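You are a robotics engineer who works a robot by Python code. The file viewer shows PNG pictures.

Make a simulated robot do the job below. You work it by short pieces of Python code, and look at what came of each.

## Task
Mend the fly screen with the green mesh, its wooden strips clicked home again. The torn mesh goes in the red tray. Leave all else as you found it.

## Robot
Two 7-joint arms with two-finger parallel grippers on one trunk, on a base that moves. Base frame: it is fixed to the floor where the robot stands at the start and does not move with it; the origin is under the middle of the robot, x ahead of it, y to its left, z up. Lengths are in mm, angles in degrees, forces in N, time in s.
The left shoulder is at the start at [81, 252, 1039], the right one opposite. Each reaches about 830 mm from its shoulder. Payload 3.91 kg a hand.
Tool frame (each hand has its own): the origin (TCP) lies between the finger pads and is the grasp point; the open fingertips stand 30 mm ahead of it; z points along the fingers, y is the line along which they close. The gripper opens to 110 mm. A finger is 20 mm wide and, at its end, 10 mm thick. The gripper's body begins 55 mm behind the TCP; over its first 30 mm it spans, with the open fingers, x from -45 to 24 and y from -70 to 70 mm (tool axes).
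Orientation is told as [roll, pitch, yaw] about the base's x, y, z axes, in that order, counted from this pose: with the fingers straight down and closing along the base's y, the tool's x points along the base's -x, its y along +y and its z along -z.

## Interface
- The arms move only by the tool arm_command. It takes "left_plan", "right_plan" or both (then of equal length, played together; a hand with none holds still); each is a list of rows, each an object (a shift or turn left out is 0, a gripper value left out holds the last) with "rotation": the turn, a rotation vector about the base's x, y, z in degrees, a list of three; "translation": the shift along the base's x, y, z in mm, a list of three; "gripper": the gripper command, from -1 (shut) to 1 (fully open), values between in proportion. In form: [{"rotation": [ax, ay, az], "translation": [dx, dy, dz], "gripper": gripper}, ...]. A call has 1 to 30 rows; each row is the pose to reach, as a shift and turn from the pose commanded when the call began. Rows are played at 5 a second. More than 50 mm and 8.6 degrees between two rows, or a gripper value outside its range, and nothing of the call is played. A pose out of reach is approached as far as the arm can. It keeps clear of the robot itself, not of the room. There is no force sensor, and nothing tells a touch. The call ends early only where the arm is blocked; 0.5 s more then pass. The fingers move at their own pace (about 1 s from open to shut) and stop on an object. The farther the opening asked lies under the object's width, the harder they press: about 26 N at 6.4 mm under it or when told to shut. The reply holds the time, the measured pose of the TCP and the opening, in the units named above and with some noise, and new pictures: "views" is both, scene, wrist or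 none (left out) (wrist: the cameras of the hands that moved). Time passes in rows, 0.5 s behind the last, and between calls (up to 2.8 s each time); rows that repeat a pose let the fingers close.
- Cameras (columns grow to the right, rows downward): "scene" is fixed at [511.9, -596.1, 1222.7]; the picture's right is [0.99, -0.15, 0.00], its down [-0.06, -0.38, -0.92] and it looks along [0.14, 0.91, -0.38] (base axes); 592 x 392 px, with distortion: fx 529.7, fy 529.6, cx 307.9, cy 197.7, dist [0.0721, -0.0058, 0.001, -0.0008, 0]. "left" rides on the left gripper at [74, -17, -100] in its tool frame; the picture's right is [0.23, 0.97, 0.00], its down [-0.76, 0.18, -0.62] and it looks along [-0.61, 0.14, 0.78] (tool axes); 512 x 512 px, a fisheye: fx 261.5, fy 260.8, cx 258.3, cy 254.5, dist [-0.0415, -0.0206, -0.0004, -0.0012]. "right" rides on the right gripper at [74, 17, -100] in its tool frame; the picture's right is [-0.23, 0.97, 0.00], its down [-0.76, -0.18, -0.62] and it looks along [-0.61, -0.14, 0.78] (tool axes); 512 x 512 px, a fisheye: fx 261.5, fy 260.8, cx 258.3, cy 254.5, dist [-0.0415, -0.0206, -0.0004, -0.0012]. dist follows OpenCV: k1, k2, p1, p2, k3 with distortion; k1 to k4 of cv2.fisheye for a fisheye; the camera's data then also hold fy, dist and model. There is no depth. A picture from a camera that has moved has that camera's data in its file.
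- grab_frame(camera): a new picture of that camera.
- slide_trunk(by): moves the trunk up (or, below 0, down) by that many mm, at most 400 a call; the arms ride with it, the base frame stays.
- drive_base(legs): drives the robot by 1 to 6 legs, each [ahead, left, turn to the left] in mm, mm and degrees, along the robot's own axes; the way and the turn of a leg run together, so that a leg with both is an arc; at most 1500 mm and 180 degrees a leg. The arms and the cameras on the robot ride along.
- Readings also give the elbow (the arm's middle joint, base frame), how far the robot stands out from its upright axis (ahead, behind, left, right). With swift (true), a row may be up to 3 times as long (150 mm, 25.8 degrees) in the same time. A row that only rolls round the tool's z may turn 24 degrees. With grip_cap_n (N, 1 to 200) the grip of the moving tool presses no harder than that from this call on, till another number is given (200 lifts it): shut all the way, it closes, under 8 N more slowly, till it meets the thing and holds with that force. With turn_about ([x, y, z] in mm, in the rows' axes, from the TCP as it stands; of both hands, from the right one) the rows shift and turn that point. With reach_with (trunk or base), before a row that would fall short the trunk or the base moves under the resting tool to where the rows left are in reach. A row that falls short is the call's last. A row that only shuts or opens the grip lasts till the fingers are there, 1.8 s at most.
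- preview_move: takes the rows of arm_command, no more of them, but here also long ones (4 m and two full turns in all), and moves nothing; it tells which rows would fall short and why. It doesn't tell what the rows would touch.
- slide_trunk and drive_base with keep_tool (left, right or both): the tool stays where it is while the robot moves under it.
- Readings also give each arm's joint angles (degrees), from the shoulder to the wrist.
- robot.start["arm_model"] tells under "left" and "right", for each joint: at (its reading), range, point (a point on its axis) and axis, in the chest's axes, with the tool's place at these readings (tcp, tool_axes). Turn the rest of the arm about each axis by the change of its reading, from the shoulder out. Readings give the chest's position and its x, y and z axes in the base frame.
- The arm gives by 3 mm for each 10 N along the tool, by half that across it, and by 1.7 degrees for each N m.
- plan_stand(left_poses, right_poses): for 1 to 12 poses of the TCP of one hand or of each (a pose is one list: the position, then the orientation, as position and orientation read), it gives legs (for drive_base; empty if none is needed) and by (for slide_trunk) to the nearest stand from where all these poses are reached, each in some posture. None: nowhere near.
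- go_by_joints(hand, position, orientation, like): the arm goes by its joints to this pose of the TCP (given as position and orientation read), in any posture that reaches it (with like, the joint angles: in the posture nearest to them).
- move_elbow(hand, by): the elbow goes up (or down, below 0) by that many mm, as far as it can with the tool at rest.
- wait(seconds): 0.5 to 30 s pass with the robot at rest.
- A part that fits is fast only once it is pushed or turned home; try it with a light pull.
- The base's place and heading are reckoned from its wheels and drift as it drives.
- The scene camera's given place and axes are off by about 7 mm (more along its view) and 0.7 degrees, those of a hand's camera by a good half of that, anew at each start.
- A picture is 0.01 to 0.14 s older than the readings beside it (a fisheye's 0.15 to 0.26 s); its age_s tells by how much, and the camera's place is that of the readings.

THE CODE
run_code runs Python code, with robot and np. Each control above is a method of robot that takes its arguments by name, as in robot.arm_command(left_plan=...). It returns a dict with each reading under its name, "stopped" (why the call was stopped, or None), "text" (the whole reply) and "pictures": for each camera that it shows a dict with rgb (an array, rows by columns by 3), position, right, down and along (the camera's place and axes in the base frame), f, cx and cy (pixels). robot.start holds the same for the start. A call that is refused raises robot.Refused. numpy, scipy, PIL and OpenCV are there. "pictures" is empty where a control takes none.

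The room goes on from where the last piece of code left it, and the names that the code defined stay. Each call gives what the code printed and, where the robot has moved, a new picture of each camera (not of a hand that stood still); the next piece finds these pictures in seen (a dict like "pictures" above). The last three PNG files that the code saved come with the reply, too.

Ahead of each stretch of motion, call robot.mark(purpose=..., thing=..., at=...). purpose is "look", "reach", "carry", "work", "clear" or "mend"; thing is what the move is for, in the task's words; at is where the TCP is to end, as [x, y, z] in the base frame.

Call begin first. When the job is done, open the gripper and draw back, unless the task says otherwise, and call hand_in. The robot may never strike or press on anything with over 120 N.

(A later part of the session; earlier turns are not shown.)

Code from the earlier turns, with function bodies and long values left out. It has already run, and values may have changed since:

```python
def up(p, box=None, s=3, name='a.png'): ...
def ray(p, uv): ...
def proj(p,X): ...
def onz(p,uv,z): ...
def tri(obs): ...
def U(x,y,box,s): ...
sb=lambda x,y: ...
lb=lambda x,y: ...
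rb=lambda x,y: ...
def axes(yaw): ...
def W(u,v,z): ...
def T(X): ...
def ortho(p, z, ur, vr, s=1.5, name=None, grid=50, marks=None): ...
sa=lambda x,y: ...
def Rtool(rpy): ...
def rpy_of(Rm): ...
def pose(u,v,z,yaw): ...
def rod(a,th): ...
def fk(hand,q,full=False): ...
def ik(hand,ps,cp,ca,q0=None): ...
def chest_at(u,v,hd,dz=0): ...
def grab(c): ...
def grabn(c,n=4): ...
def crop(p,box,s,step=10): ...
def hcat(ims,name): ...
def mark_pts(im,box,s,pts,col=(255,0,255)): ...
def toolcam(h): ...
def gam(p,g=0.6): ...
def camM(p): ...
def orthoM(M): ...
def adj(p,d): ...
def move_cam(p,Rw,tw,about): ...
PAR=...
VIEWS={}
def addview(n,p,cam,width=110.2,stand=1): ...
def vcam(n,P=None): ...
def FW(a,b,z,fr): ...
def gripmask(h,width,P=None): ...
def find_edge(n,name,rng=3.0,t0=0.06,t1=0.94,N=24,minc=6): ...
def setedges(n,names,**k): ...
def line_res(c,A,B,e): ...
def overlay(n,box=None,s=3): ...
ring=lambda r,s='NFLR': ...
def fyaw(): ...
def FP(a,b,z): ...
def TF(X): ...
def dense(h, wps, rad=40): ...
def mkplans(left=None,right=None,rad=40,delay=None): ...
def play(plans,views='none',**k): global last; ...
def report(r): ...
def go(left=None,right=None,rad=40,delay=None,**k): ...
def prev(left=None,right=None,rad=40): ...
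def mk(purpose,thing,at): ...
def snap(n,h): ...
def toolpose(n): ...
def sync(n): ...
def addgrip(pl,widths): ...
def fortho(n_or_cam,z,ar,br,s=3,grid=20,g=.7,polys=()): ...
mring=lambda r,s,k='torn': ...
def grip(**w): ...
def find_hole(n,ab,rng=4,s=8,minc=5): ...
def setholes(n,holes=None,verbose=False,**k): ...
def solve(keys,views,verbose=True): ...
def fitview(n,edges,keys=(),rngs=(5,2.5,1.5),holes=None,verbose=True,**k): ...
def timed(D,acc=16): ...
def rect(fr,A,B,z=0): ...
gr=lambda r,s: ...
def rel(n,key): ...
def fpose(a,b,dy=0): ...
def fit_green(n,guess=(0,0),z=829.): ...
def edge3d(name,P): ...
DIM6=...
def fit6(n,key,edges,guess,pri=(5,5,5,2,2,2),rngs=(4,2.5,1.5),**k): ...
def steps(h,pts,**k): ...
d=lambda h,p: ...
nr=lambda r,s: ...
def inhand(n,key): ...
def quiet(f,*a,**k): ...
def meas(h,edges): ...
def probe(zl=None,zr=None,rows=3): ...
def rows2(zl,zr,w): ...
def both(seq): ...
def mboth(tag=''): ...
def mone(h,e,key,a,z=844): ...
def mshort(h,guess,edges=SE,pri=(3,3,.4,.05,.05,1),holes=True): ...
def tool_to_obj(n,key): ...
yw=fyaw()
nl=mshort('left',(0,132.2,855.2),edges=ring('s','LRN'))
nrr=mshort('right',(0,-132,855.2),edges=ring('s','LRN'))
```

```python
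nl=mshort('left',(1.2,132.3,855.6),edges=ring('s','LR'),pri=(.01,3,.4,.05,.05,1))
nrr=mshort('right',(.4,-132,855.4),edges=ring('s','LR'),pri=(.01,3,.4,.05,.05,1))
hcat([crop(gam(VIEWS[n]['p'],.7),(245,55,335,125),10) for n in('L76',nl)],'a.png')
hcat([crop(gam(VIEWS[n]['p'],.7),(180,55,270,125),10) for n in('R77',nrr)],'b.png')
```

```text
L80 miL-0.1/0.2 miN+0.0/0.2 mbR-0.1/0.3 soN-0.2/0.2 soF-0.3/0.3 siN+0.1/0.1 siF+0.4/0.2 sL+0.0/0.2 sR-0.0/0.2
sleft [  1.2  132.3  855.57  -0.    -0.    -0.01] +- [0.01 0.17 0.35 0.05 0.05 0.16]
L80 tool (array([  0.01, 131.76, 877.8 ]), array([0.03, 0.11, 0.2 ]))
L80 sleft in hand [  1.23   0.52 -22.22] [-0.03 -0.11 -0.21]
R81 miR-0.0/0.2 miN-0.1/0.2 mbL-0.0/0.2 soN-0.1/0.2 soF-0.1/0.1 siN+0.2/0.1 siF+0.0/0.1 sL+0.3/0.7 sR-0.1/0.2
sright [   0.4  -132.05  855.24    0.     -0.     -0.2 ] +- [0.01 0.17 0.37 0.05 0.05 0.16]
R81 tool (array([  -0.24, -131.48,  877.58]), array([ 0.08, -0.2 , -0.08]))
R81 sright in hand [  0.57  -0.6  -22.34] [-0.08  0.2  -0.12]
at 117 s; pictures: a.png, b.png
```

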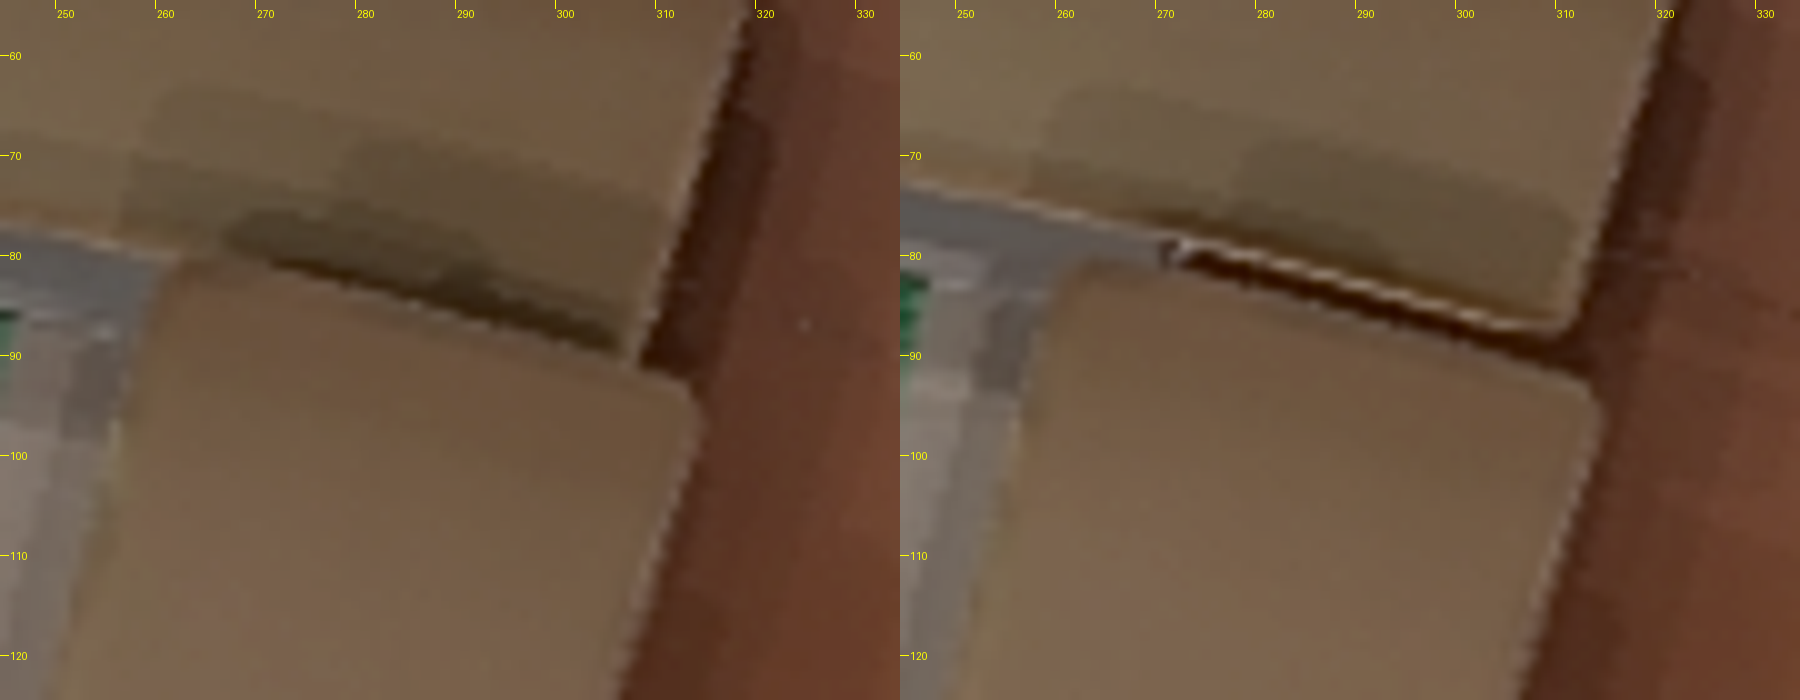

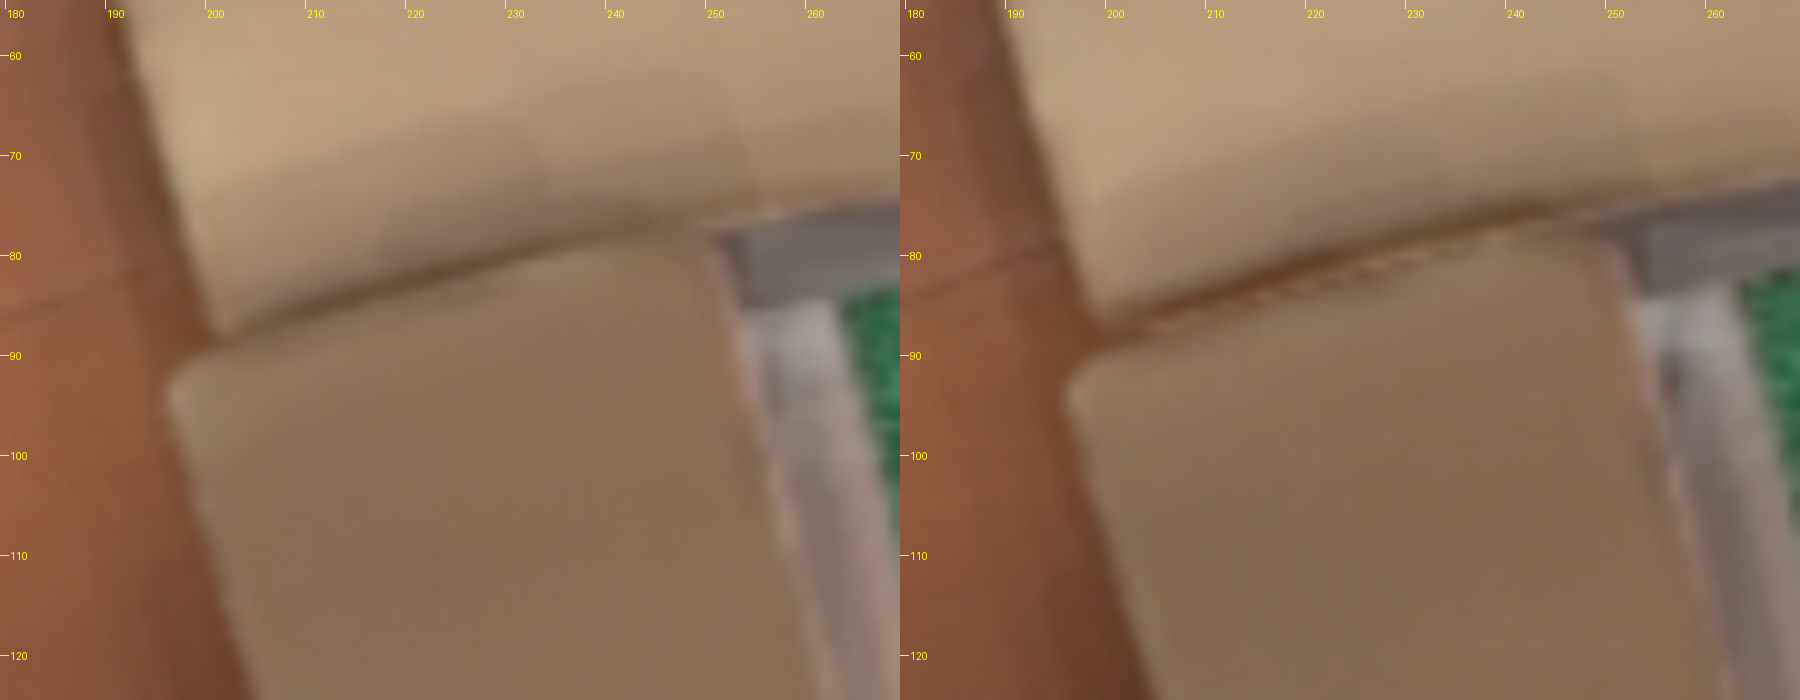

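```python
for n,v in VIEWS.items():
    if n[0] in 'LR' and v['cam'] in('left','right'):
        try:
            p,o=rel(n,'frame')
            if abs(abs(p[1])-132)<8 and abs(p[0])<15: print(n,p,o,v.get('width'))
        except Exception as e: pass
print(DIM6['s'](PAR)); print({k:v for k,v in PAR.items() if not k.startswith('n_')})
```

```text
L2 [ -3.43 131.36 891.8 ] [ 0.2  -0.06  0.36] 51.8
R2 [  -0.92 -131.61  893.11] [-0.05 -0.11 -0.13] 51.6
L3 [  1.02 131.78 862.02] [-0.27 -0.11 -0.03] 25.1
R3 [  -0.16 -132.42  861.51] [-0.2  -0.01 -0.07] 25.0
L4 [  1.22 133.05 862.14] [-0.22 -0.12 -0.02] 25.1
R4 [   0.48 -130.26  872.66] [-0.06 -0.01 -0.  ] 25.0
L5 [  1.64 134.33 874.73] [-0.12 -0.07  0.03] 25.1
R5 [   0.62 -130.72  903.78] [-0.1  -0.14 -0.03] 25.0
L74 [ -2.33 131.94 882.15] [0.2  0.12 0.19] 24.7
R75 [  -1.09 -131.32  882.82] [ 0.04 -0.24 -0.07] 24.9
L76 [ -2.33 131.95 882.13] [0.2  0.12 0.19] 24.7
R77 [  -1.09 -131.32  882.83] [ 0.04 -0.24 -0.07] 24.9
L78 [  0.   131.78 877.77] [0.02 0.1  0.21] 24.7
R79 [  -0.22 -131.47  877.7 ] [ 0.05 -0.19 -0.08] 24.9
L80 [  0.01 131.76 877.8 ] [0.03 0.11 0.2 ] 24.7
R81 [  -0.24 -131.48  877.58] [ 0.08 -0.2  -0.08] 24.9
(78.3, 13, 0)
{'left': array([ 4.78,  1.26, -1.44, -0.13, -0.03, -0.45]), 'right': array([-1.22,  1.67, -0.16,  0.18, -0.05, -0.24]), 'scene': array([ 5.07,  3.42,  0.94, -0.04, -0.24,  0.46]), 'drift': array([-5.31,  5.87,  0.79]), 'frame': array([ 137.51, -171.93,    0.62]), 'dim': array([139.88, 180.  , 104.68, 145.03,  25.98]), 'z': array([798.48, 829.61, 844.12]), 'tip': array([ 9.55, 30.17]), 'torn': array([ 137.41, -172.14,    0.64]), 'mdim': array([ 84.81, 124.73,  11.8 ,   5.84, 828.96]), 't2': array([ 137.71, -172.39,    0.76]), 'green': array([ 130.34, -511.68,  -11.33]), 'gz': array([831.61]), 'pSL':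 array([136.75,  -7.7 ,   0.76]), 'pSR': array([ 140.72, -334.68,    0.52]), 'pLN': array([  16.07, -173.06,    0.75]), 'pz': array([853.56,  78.05]), 'gh': array([ 137.91, -168.63,    0.53]), 'gz0': array([803.05]), 'g6': array([ -0.67,  -0.43, 829.02,   0.14,   0.03,   0.06]), 't6': array([  0.17,  -0.54, 829.35,   0.09,  -0.07,   0.14]), 'new': array([ 136.85, -172.37,    0.68]), 'f6': array([ 91.99,   0.  , 842.94,   0.  ,   0.  ,  -0.1 ]), 'n6': array([-92.03,  -0.  , 844.79,   0.55,  -0.01,   0.01]), 'sleft': array([  1.2 , 132.3 , 855.57,  -0.  ,  -0.  ,  -0.01]), 'sright': array([   0.4 , -132.05,  855.24,    0.  ,   -0.  ,   -0.2 ]), 's0': array([   1.23, -162.34,  862.92,   -0.  ,   -0.  ,   -0.28])}
at 117 s; pictures: none, as the robot has not moved
```

```python
hcat([fortho(n,844.1,(-92,-66),(112,152),s=22,grid=2) for n in('L3','L80')],'a.png')
hcat([fortho(n,844.1,(-92,-66),(-152,-112),s=22,grid=2) for n in('R3','R81')],'b.png')
hcat([fortho('L80',856,(-92,-66),(112,152),s=22,grid=2),fortho('R81',855.8,(-92,-66),(-152,-112),s=22,grid=2)],'c.png')
```

```text
at 117 s; pictures: a.png, b.png, c.png
```

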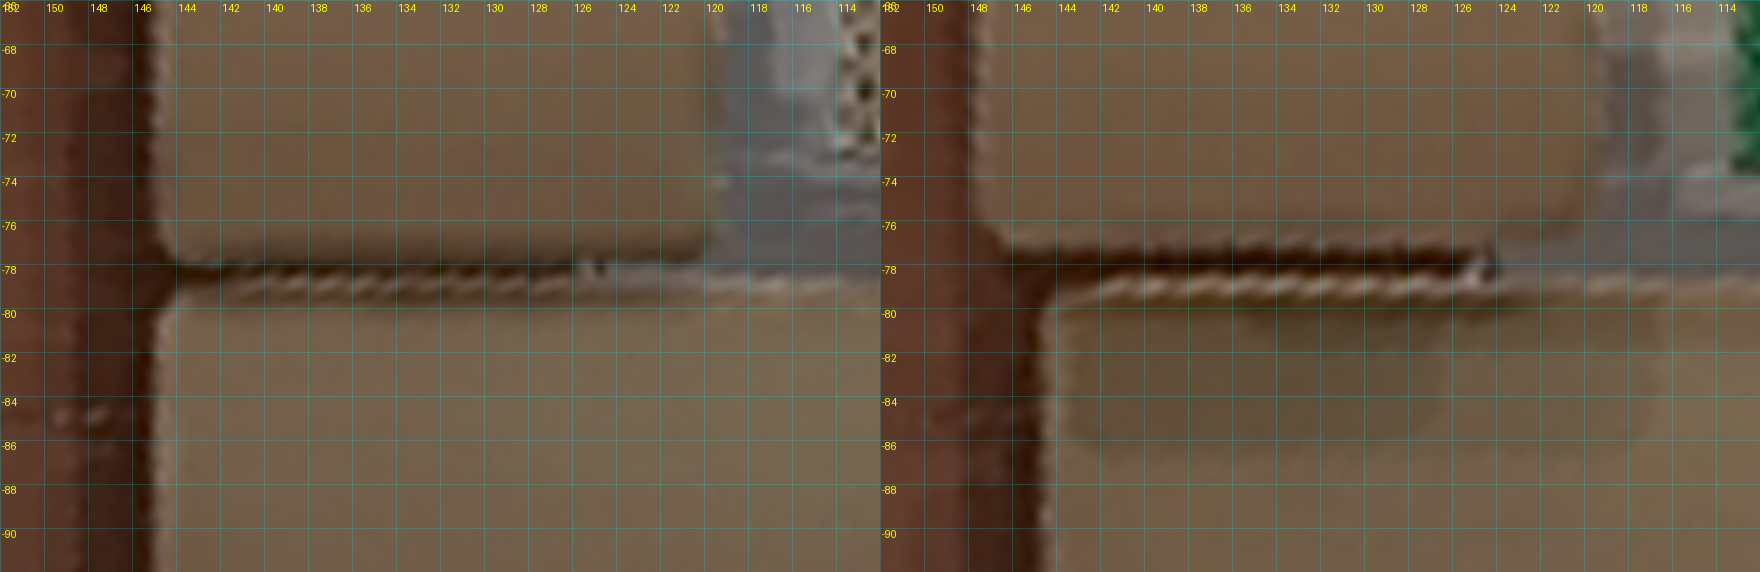

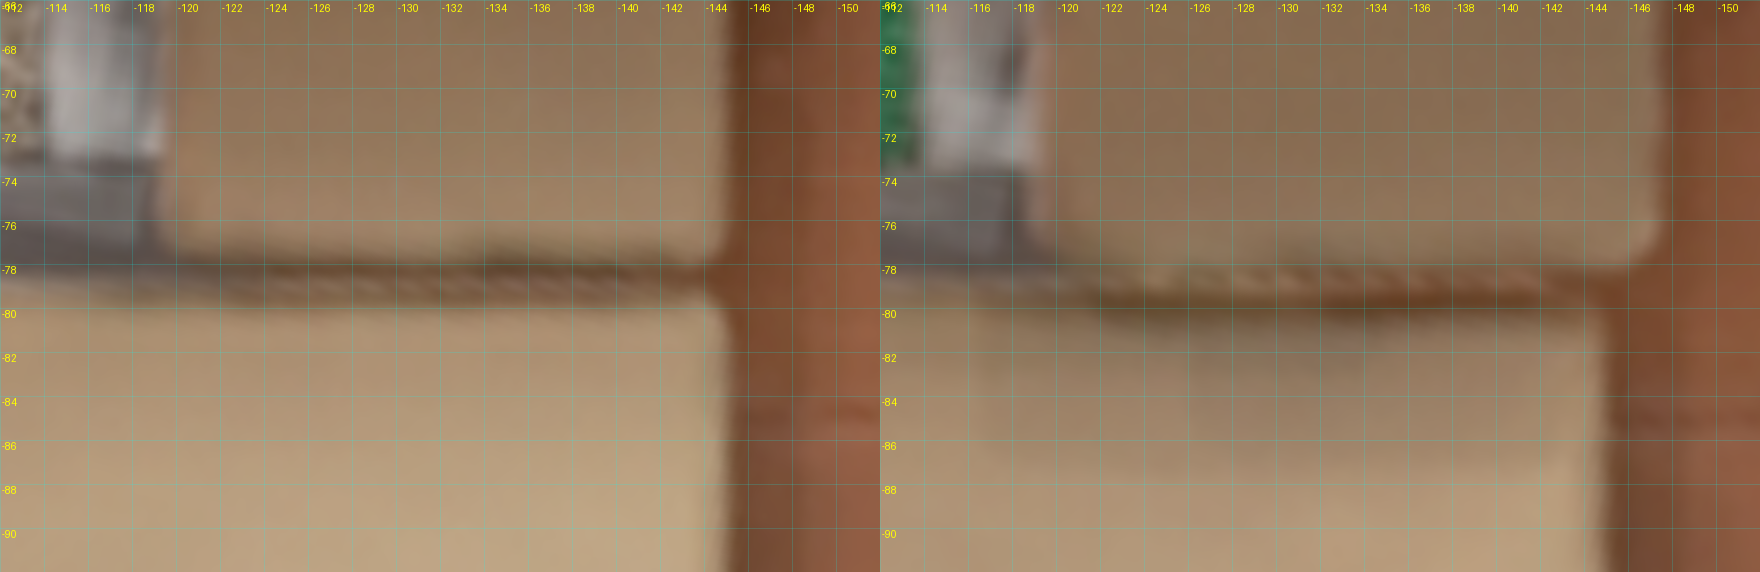

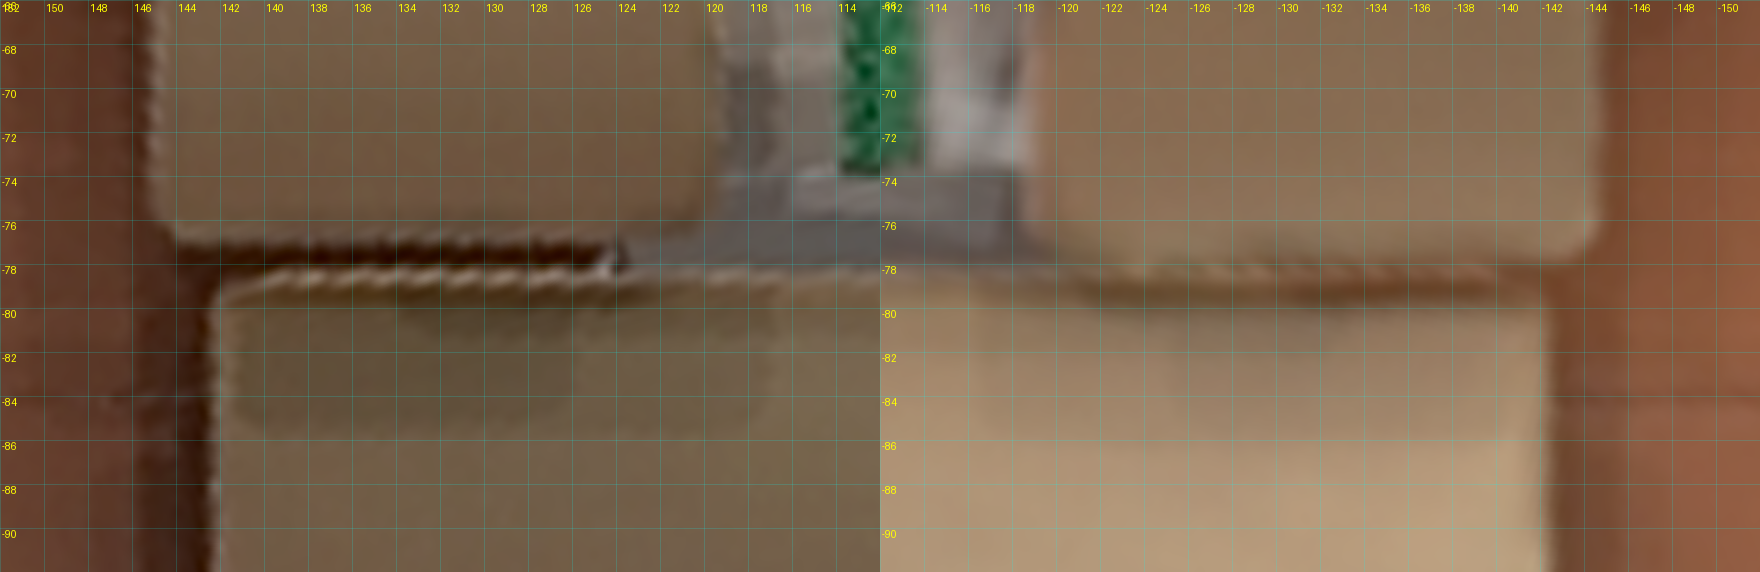

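```python
lx,ly,rx,ry=-0.3,130.95,0.1,-132.0
r=both([(876.2,875.9,0),(875.6,875.3,0),(874.5,874.2,0),(872.5,872.2,0),(870,869.7,0),(870,869.7,0)])
nl=mshort('left',(0.2,132.2,849),edges=ring('s','LR'),pri=(.01,3,2,.05,.05,1))
nrr=mshort('right',(0.2,-132,849),edges=ring('s','LR'),pri=(.01,3,2,.05,.05,1))
hcat([fortho(nl,849,(-92,-66),(112,152),s=22,grid=2),fortho(nrr,849,(-92,-66),(-152,-112),s=22,grid=2)],'a.png')
```

```text
t 117.9 stopped None chest [358.9, -148.2, 1051.2]
  left cmd(frame) [ -0.3 131.  870. ] read-cmd [-0.1  1.7  0.1] rot [-0.1  0.4 -0. ] w 24.7 q [118, 54, -80, 124, 91, -96, 70] elb [-129.  411. 1026.]
  right cmd(frame) [   0.1 -132.   869.7] read-cmd [ 0.1 -0.4 -0.1] rot [ 0.  -0.1  0.2] w 24.9 q [126, 21, -89, 111, -88, 91, -90] elb [ -28. -439. 1050.]
L82 miL-0.0/0.2 miN-0.0/0.2 mbR+0.0/0.3 soN-0.1/0.1 soF-0.7/0.3 siN+0.1/0.1 siF+0.3/0.1 sL-0.0/0.2 sR-0.1/0.4
sleft [  0.2  132.26 847.38  -0.    -0.    -0.02] +- [0.01 0.18 0.73 0.05 0.05 0.16]
L82 tool (array([ -0.31, 131.76, 869.36]), array([-0.04,  0.19,  0.16]))
L82 sleft in hand [  0.58   0.51 -21.98] [ 0.04 -0.19 -0.18]
R83 miR-0.0/0.2 miN-0.1/0.3 mbL+0.0/0.2 soN-0.1/0.4 soF-0.1/0.1 siN+0.2/0.1 siF-0.0/0.1 sL-0.1/0.1 sR-0.0/0.1
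sright [   0.2  -131.51  850.38   -0.     -0.     -0.06] +- [0.01 0.18 0.68 0.05 0.05 0.16]
R83 tool (array([  -0.25, -131.57,  870.55]), array([ 0.04, -0.15, -0.06]))
R83 sright in hand [  0.4    0.05 -20.18] [-0.04  0.15  0.  ]
at 118 s; pictures: scene, right, left, a.png
```

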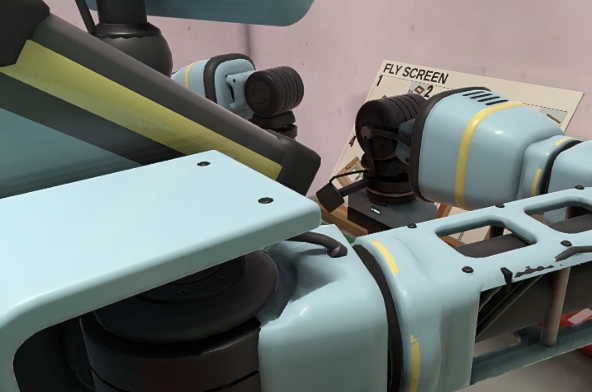

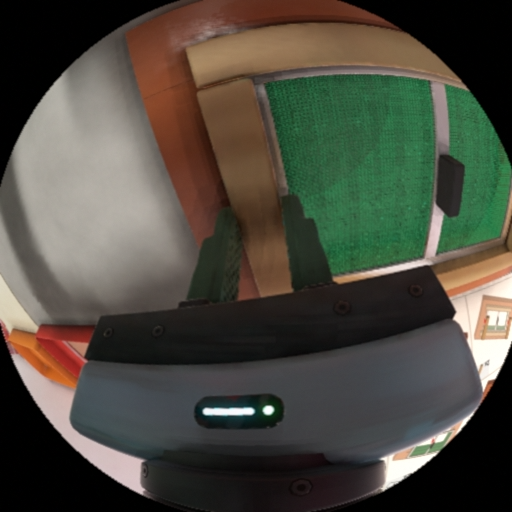

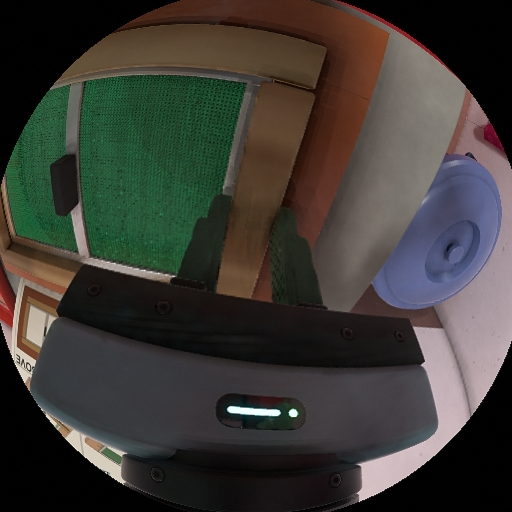

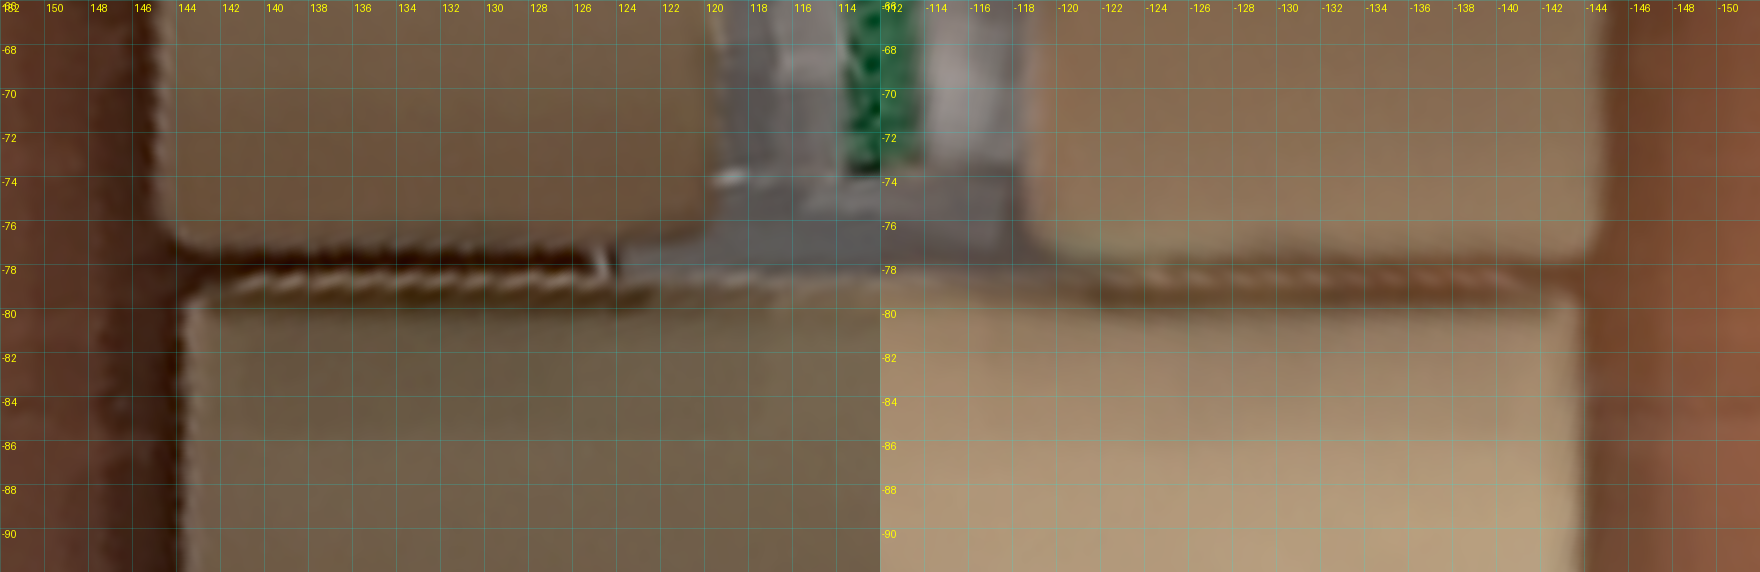

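```python
mk('work','short wooden strips',FP(-1,131.7,865.6))
lx,ly,rx,ry=-0.8,131.0,0.0,-132.0
r=both([(867,867,0),(863,863,0),(859,859,0),(855.6,855.6,0),(855.6,855.6,0),(855.6,855.6,0)])
nl=mshort('left',(0.2,132.2,844.1),edges=ring('s','LR'),pri=(.01,3,2,.05,.05,1))
nrr=mshort('right',(0.2,-132,844.1),edges=ring('s','LR'),pri=(.01,3,2,.05,.05,1))
hcat([fortho(nl,844.1,(-92,-66),(112,152),s=22,grid=2),fortho(nrr,844.1,(-92,-66),(-152,-112),s=22,grid=2)],'a.png')
```

```text
t 119.2 stopped None chest [358.5, -148.8, 1051.8]
  left cmd(frame) [ -0.8 131.  855.6] read-cmd [0.1 1.5 9.8] rot [ 0.3 -0.3  0.1] w 24.7 q [118, 54, -80, 125, 89, -96, 70] elb [-131.  408. 1020.]
  right cmd(frame) [   0.  -132.   855.6] read-cmd [-0.2  0.3  8.2] rot [ 0.3 -0.4 -0.1] w 25.1 q [125, 21, -89, 112, -89, 91, -90] elb [ -30. -438. 1050.]
L84 miL+0.0/0.2 miN+0.1/0.2 mbR-0.0/0.3 soN-0.1/0.2 soF-0.5/0.3 siN-0.0/0.2 siF+0.3/0.1 sL-0.0/0.1 sR+0.0/0.2
sleft [  0.2  131.65 843.34  -0.    -0.    -0.12] +- [0.01 0.17 0.68 0.05 0.05 0.16]
L84 tool (array([ -1.32, 131.28, 864.54]), array([ 0.06, -0.6 ,  0.19]))
L84 sleft in hand [  1.3    0.35 -21.21] [-0.06  0.6  -0.31]
R85 miR+0.0/0.2 miN-0.1/0.2 mbL-0.1/0.2 soN+0.1/0.3 soF+0.0/0.0 siN+0.1/0.1 siF+0.0/0.1 sL-0.0/0.2 sR+0.0/0.1
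sright [   0.2  -132.07  845.17   -0.     -0.     -0.08] +- [0.01 0.17 0.66 0.05 0.05 0.15]
R85 tool (array([  -0.8 , -132.1 ,  864.36]), array([ 0.17, -0.57, -0.18]))
R85 sright in hand [  0.81  -0.02 -19.19] [-0.17  0.57  0.1 ]
at 119 s; pictures: scene, right, left, a.png
```

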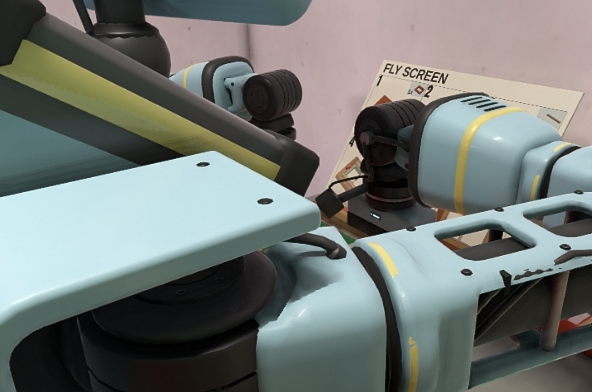

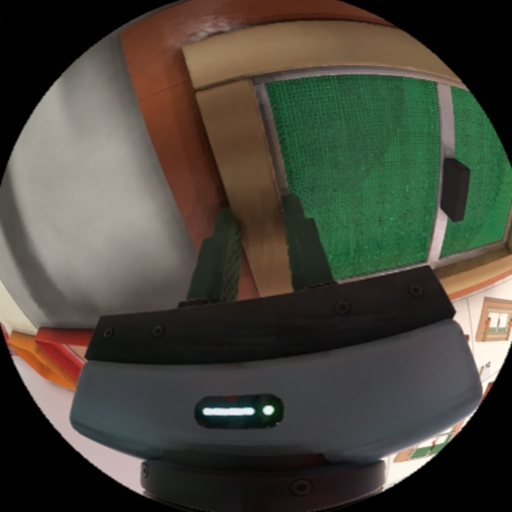

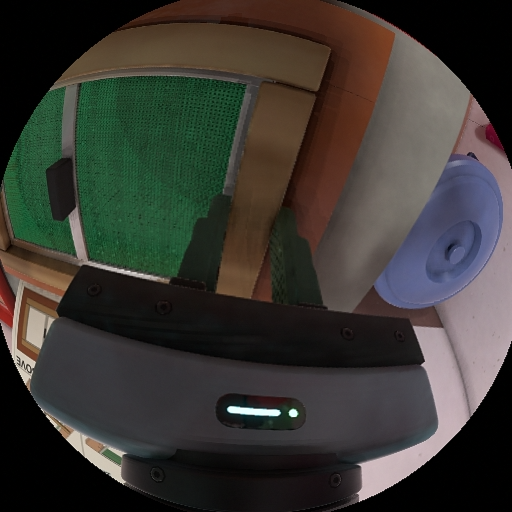

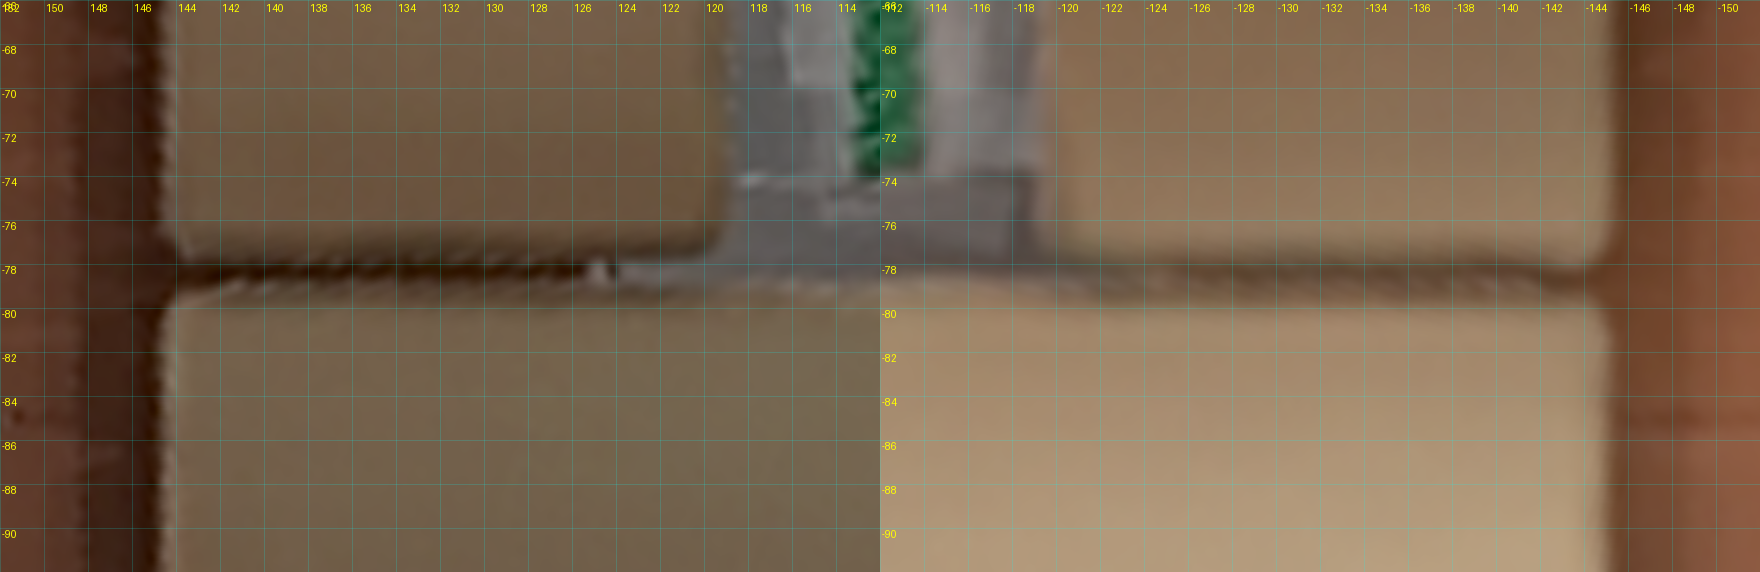

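```python
zl0,zr0=864.7,863.9
lx,ly,rx,ry=-0.9,130.9,-0.2,-132.2
r=both([(zl0+dz,zr0+dz,0) for dz in (-6,-3,-1,.6,1.8,1.8,1.8,0)])
nl=mshort('left',(0.2,132.0,844.1),edges=ring('s','LR'),pri=(.01,3,2,.05,.05,1))
nrr=mshort('right',(0.2,-132,844.1),edges=ring('s','LR'),pri=(.01,3,2,.05,.05,1))
print(VIEWS[nl]['p'].get('age_s'),VIEWS[nrr]['p'].get('age_s'))
hcat([fortho(nl,844.1,(-92,-66),(112,152),s=22,grid=2),fortho(nrr,844.1,(-92,-66),(-152,-112),s=22,grid=2)],'a.png')
```

```text
t 121.1 stopped None chest [358.4, -148.4, 1051.4]
  left cmd(frame) [ -0.9 130.9 864.7] read-cmd [0.1 1.8 0.7] rot [-0.  -0.   0.2] w 24.7 q [117, 54, -80, 125, 90, -96, 70] elb [-131.  408. 1020.]
  right cmd(frame) [  -0.2 -132.2  863.9] read-cmd [ 1.  -0.9  1.2] rot [ 0.1  0.  -0. ] w 24.8 q [125, 21, -89, 112, -88, 91, -90] elb [ -30. -438. 1050.]
L86 miL+0.0/0.2 miN+0.2/0.2 mbR-0.1/0.1 soN-0.3/0.2 soF-0.6/0.3 siN+0.1/0.2 siF+0.3/0.1 sL+0.0/0.1 sR-0.0/0.4
sleft [  0.2  131.83 843.14  -0.     0.     0.06] +- [0.01 0.18 0.7  0.05 0.05 0.16]
L86 tool (array([ -1.16, 131.34, 864.59]), array([-0.01, -0.1 ,  0.16]))
L86 sleft in hand [  1.32   0.49 -21.46] [ 0.01  0.1  -0.1 ]
R87 miR+0.1/0.1 miN-0.2/0.3 mbL-0.1/0.2 soN+0.1/0.3 soF-0.0/0.1 siN+0.1/0.1 siF-0.0/0.1 sL-0.1/0.0 sR+0.1/0.1
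sright [   0.2  -131.72  847.39   -0.      0.      0.05] +- [0.01 0.18 0.66 0.05 0.05 0.15]
R87 tool (array([  -0.59, -131.77,  866.36]), array([ 0.05, -0.25, -0.12]))
R87 sright in hand [  0.7    0.03 -18.97] [-0.05  0.25  0.17]
0.212 0.236
at 121 s; pictures: scene, a.png
```

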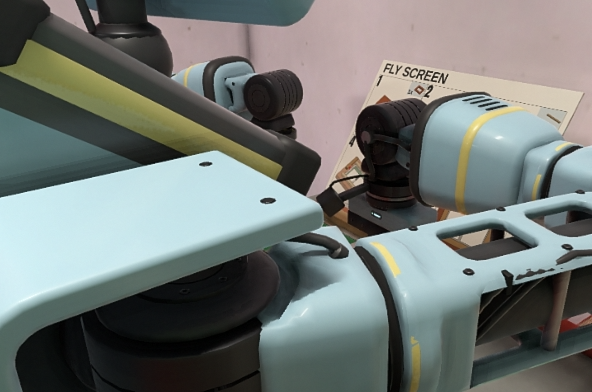

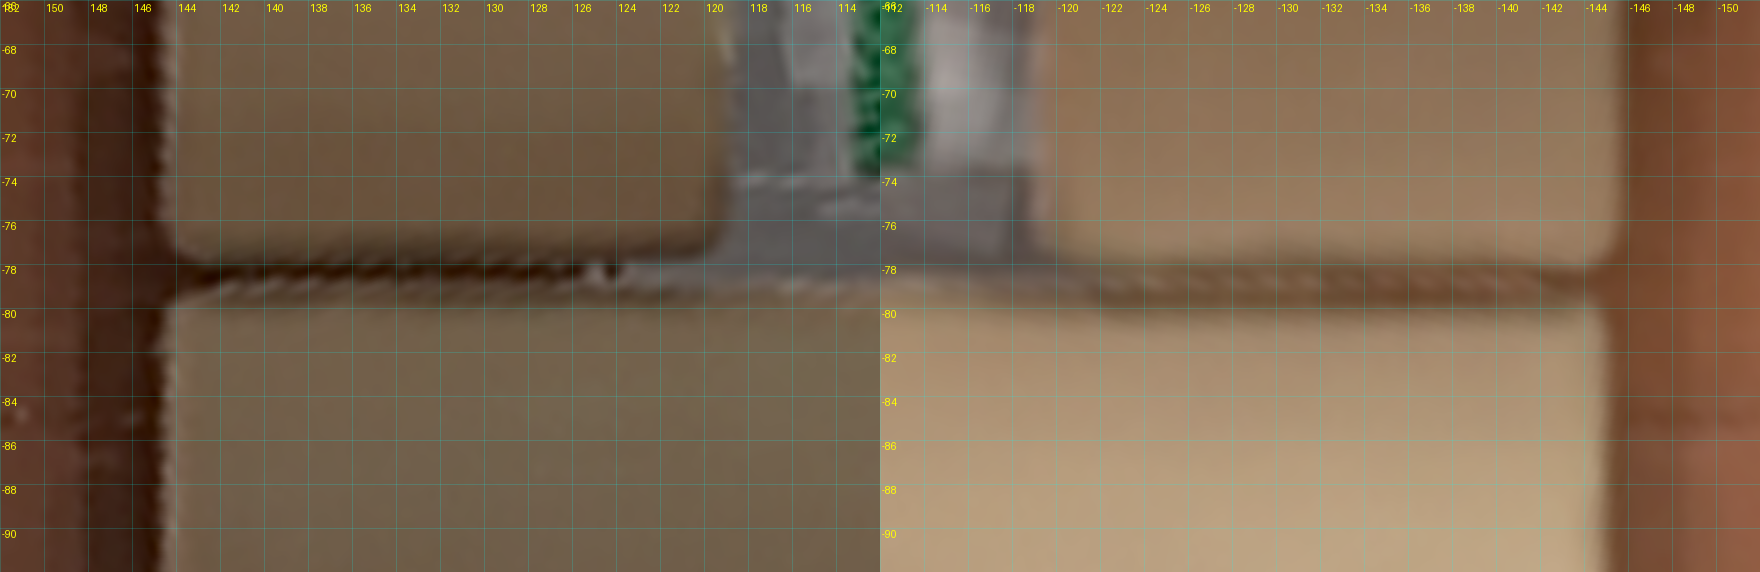

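```python
mk('mend','right short wooden strip',FP(-0.2,-132.1,883.5))
grip(left=38,right=31)
G=lambda w:w/55-1
def rrows(seq): return play({'right_plan':[dict(translation=d('right',FP(rx,ry,z)),gripper=G(w)) for z,w in seq]})
rx,ry=-0.2,-132.1
r=rrows([(865.7,31),(865.7,0),(868,0),(873,0),(879,0),(882.5,0),(883.5,0),(883.5,0)])
nrr=mshort('right',(0.2,-132,862),edges=ring('s','LRN'),pri=(3,3,2,.05,.05,1))
hcat([overlay(nrr,(112,0,412,320),3),fortho(nrr,862,(-92,-66),(-152,-112),s=22,grid=2)],'a.png')
```

```text
t 121.7 stopped None chest [358.1, -148.2, 1051.3]
  left cmd(frame) [ -0.9 130.9 864.7] read-cmd [-2.   0.6  1.8] rot [ 0.  -0.1  0.2] w 37.6 q [117, 54, -80, 125, 90, -96, 70] elb [-130.  409. 1023.]
  right cmd(frame) [  -0.2 -132.2  863.9] read-cmd [ 0.2  0.7 -0.3] rot [ 0.  -0.1  0.6] w 31.1 q [125, 21, -89, 112, -88, 91, -90] elb [ -26. -438. 1049.]
t 123.7 stopped None chest [358.2, -148.3, 1051.3]
  left cmd(frame) [ -0.9 130.9 864.7] read-cmd [-1.9  0.6  1.6] rot [-0.  -0.   0.2] w 37.6 q [117, 54, -80, 125, 90, -96, 70] elb [-130.  409. 1023.]
  right cmd(frame) [  -0.2 -132.1  883.5] read-cmd [0.2 1.2 1.1] rot [ 0.  -0.1  0.2] w 24.6 q [126, 21, -87, 111, -86, 92, -90] elb [ -25. -440. 1057.]
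R88 miR+0.1/0.1 miN-0.0/0.2 mbL-0.1/0.1 soN-0.1/0.6 soF-0.0/0.1 siN+0.1/0.2 siF+0.0/0.1 sL-0.0/0.2 sR-0.0/0.1 sN+0.0/0.1
sright [  -0.29 -132.18  861.47    0.     -0.     -0.07] +- [0.15 0.19 0.7  0.05 0.05 0.16]
R88 tool (array([  -0.06, -131.41,  883.61]), array([ 0.06, -0.14, -0.09]))
R88 sright in hand [ -0.29  -0.79 -22.13] [-0.06  0.14  0.02]
at 124 s; pictures: scene, right, left, a.png
```

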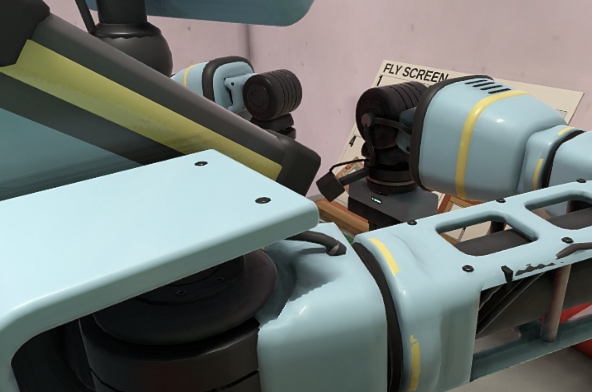

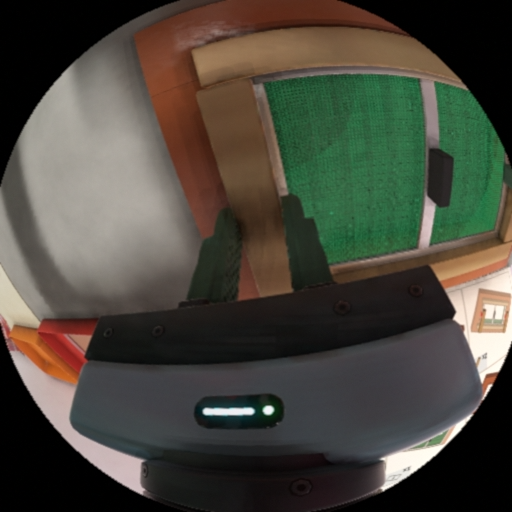

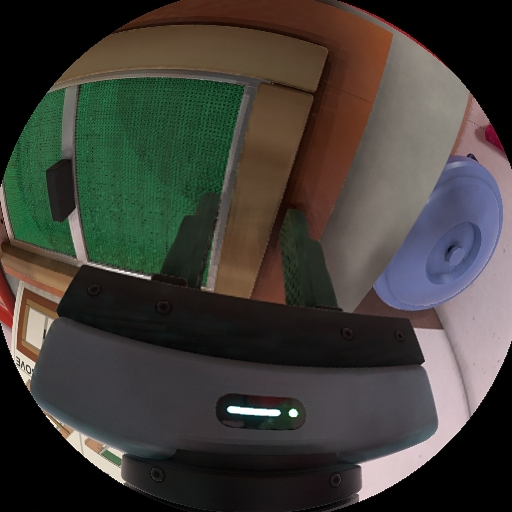

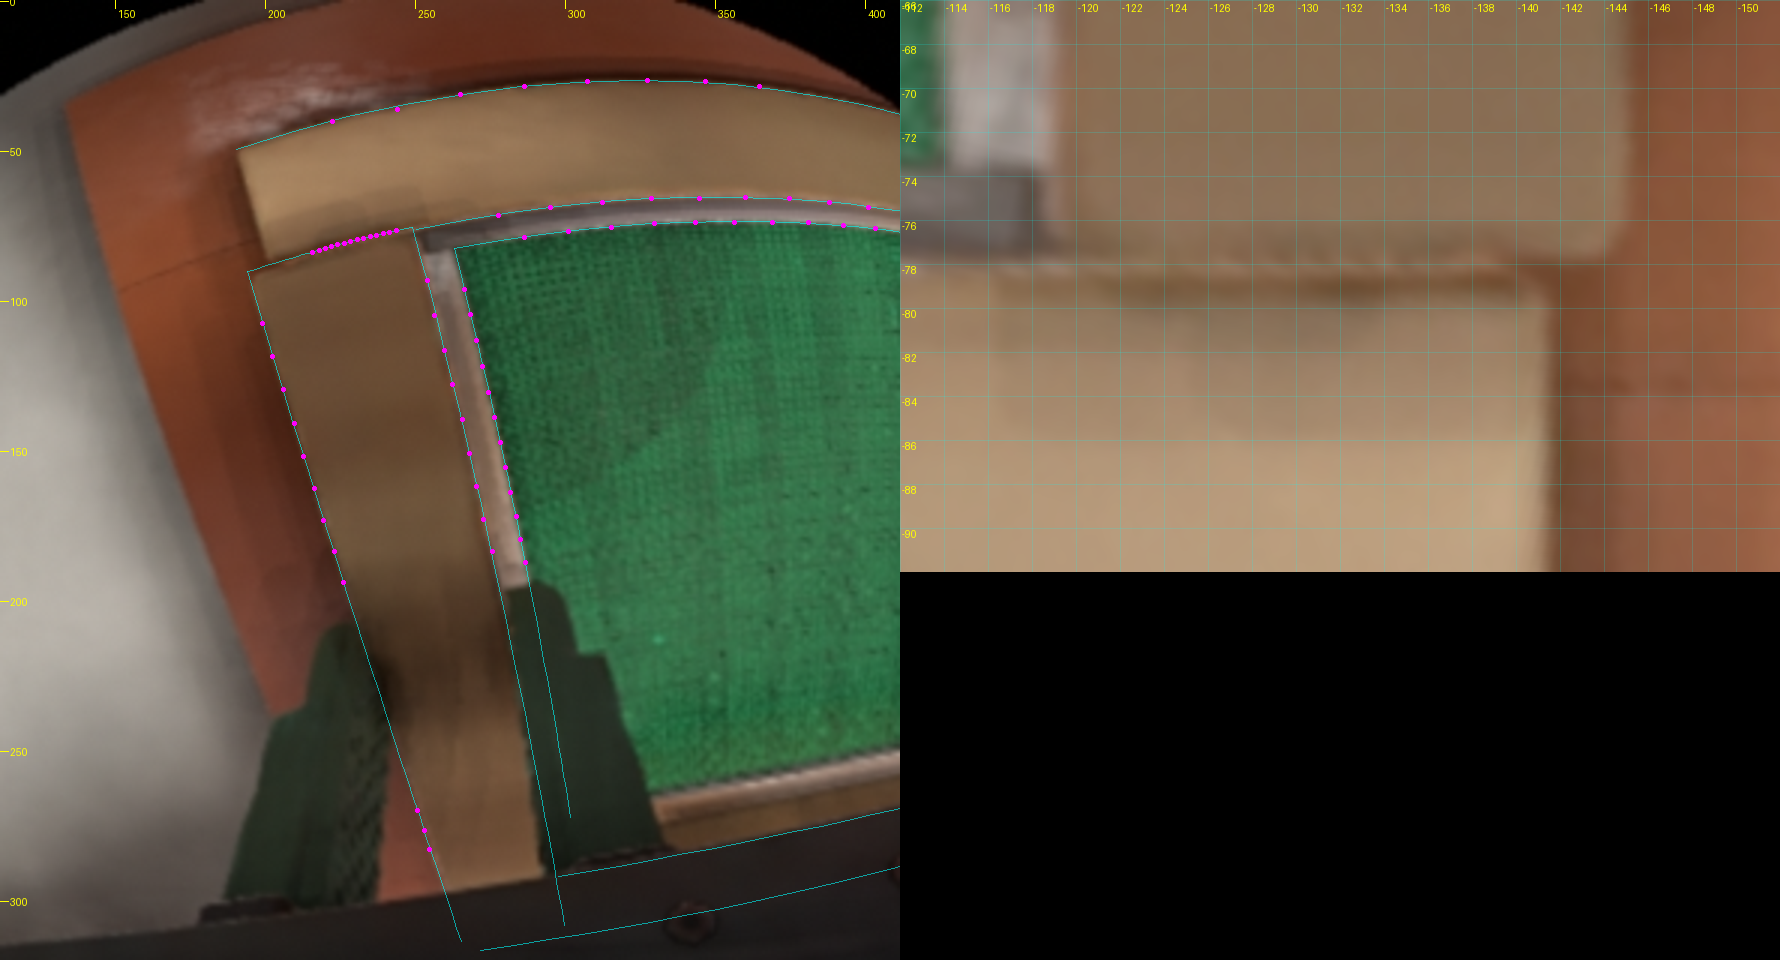

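```python
mk('mend','right short wooden strip',FP(-0.2,-132.0,866.3))
rx,ry=-0.3,-132.05
r=rrows([(882,0),(880,0),(878,0),(876,0),(874,0),(872,0),(870,0),(870,0)])
nrr=mshort('right',(0.2,-132,848.5),edges=ring('s','LR'),pri=(.01,3,2,.05,.05,1))
nl=mshort('left',(0.2,132.0,844.1),edges=ring('s','LR'),pri=(.01,3,2,.05,.05,1))
hcat([fortho(nl,844.1,(-92,-66),(112,152),s=22,grid=2),fortho(nrr,848.5,(-92,-66),(-152,-112),s=22,grid=2)],'a.png')
```

```text
t 125.4 stopped None chest [358.2, -148.3, 1051.7]
  left cmd(frame) [ -0.9 130.9 864.7] read-cmd [-1.7  0.6  1.4] rot [-0.  -0.   0.2] w 37.6 q [118, 54, -81, 125, 90, -96, 70] elb [-133.  411. 1024.]
  right cmd(frame) [  -0.3 -132.1  870. ] read-cmd [-1.4  1.6 -0.2] rot [ 0.  -0.1  0.2] w 24.6 q [126, 21, -90, 112, -87, 90, -90] elb [ -28. -439. 1058.]
R89 miR-0.0/0.1 miN-0.2/0.2 mbL-0.1/0.1 soN-0.0/0.3 soF-0.1/0.1 siN+0.1/0.1 siF-0.0/0.0 sL-0.1/0.5 sR+0.1/0.1
sright [   0.2  -131.87  852.41   -0.      0.     -0.15] +- [0.01 0.18 0.69 0.05 0.05 0.15]
R89 tool (array([  -1.27, -131.86,  871.54]), array([ 0.02, -0.17, -0.17]))
R89 sright in hand [  1.41  -0.02 -19.13] [-0.02  0.17  0.01]
L90 miL-0.3/0.1 miN+0.0/0.2 moL+1.0/0.3 mbR-0.2/0.2 soN-0.2/0.2 soF-0.5/0.3 siN+0.1/0.2 siF+0.4/0.1 sL+0.0/0.1 sR-0.0/0.3
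sleft [  0.2  132.04 842.77  -0.    -0.    -0.02] +- [0.01 0.14 0.71 0.05 0.05 0.14]
L90 tool (array([ -1.81, 132.2 , 864.3 ]), array([-0.11, -0.05,  0.15]))
L90 sleft in hand [  1.99  -0.12 -21.54] [ 0.11  0.05 -0.17]
at 125 s; pictures: scene, right, a.png
```

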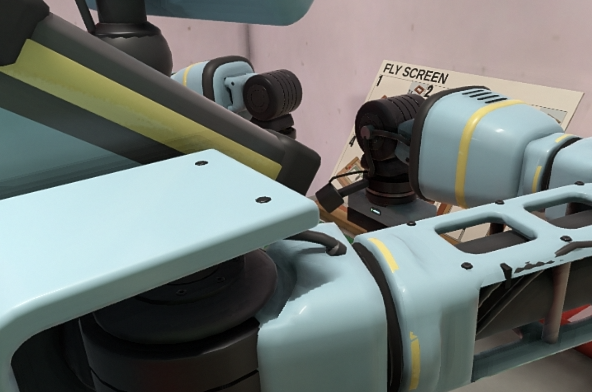

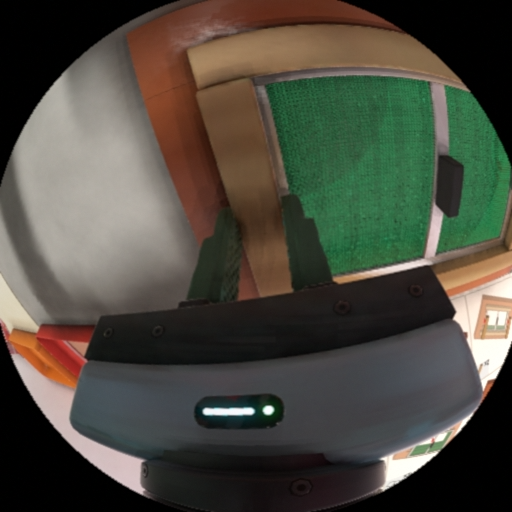

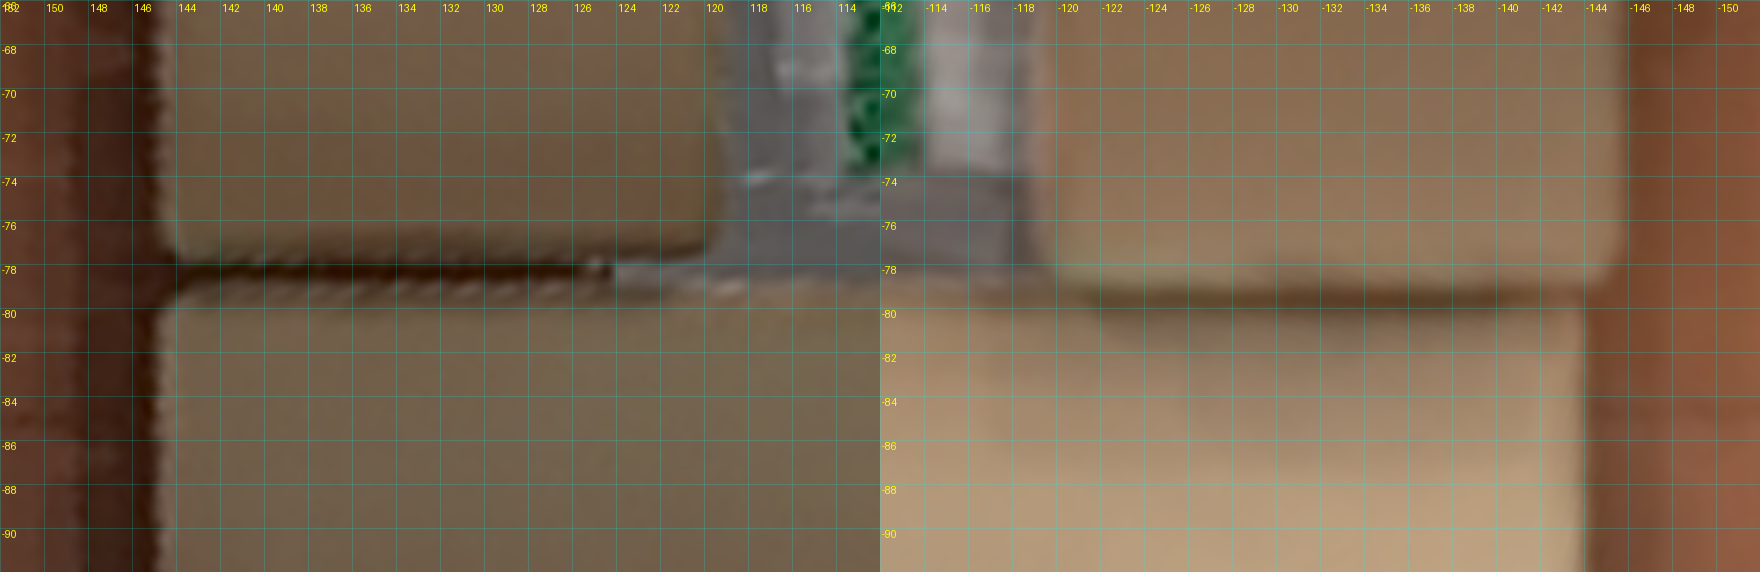

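```python
hcat([crop(gam(VIEWS[n]['p'],.7),(188,68,262,128),6) for n in('R81','R87','R88','R89')],'a.png')
def edgepos(n,rows,x0,x1,ch=0):
    im=VIEWS[n]['p']['rgb'].astype(float); out=[]
    for y in rows:
        g=(im[y-2:y+3,:,1]/np.maximum(im[y-2:y+3,:,0],1)).mean(0); xa=int(x0(y)); seg=g[xa-5:xa+6]; dd=np.abs(np.diff(seg))**2; out.append(xa-5+.5+(dd*np.arange(len(dd))).sum()/dd.sum())
    return np.array(out)
rows=np.arange(100,190,6)
for n in('R73','R77','R81','R83','R85','R87','R88','R89'):
    e=edgepos(n,rows,lambda y:197+(y-95)*(226-197)/(193-95),None); print(n,e.mean().round(2),np.polyfit(rows,e,1)[0].round(4),rel(n,'frame')[0])
```

```text
R73 211.06 0.3117 [   0.83 -163.    875.4 ]
R77 210.36 0.3065 [  -1.09 -131.32  882.83]
R81 210.29 0.3059 [  -0.24 -131.48  877.58]
R83 210.17 0.3067 [  -0.25 -131.57  870.55]
R85 209.07 0.3098 [  -0.8  -132.1   864.36]
R87 209.03 0.3107 [  -0.59 -131.77  866.36]
R88 209.62 0.3101 [  -0.06 -131.41  883.61]
R89 209.45 0.3079 [  -1.27 -131.86  871.54]
at 125 s; pictures: a.png
```

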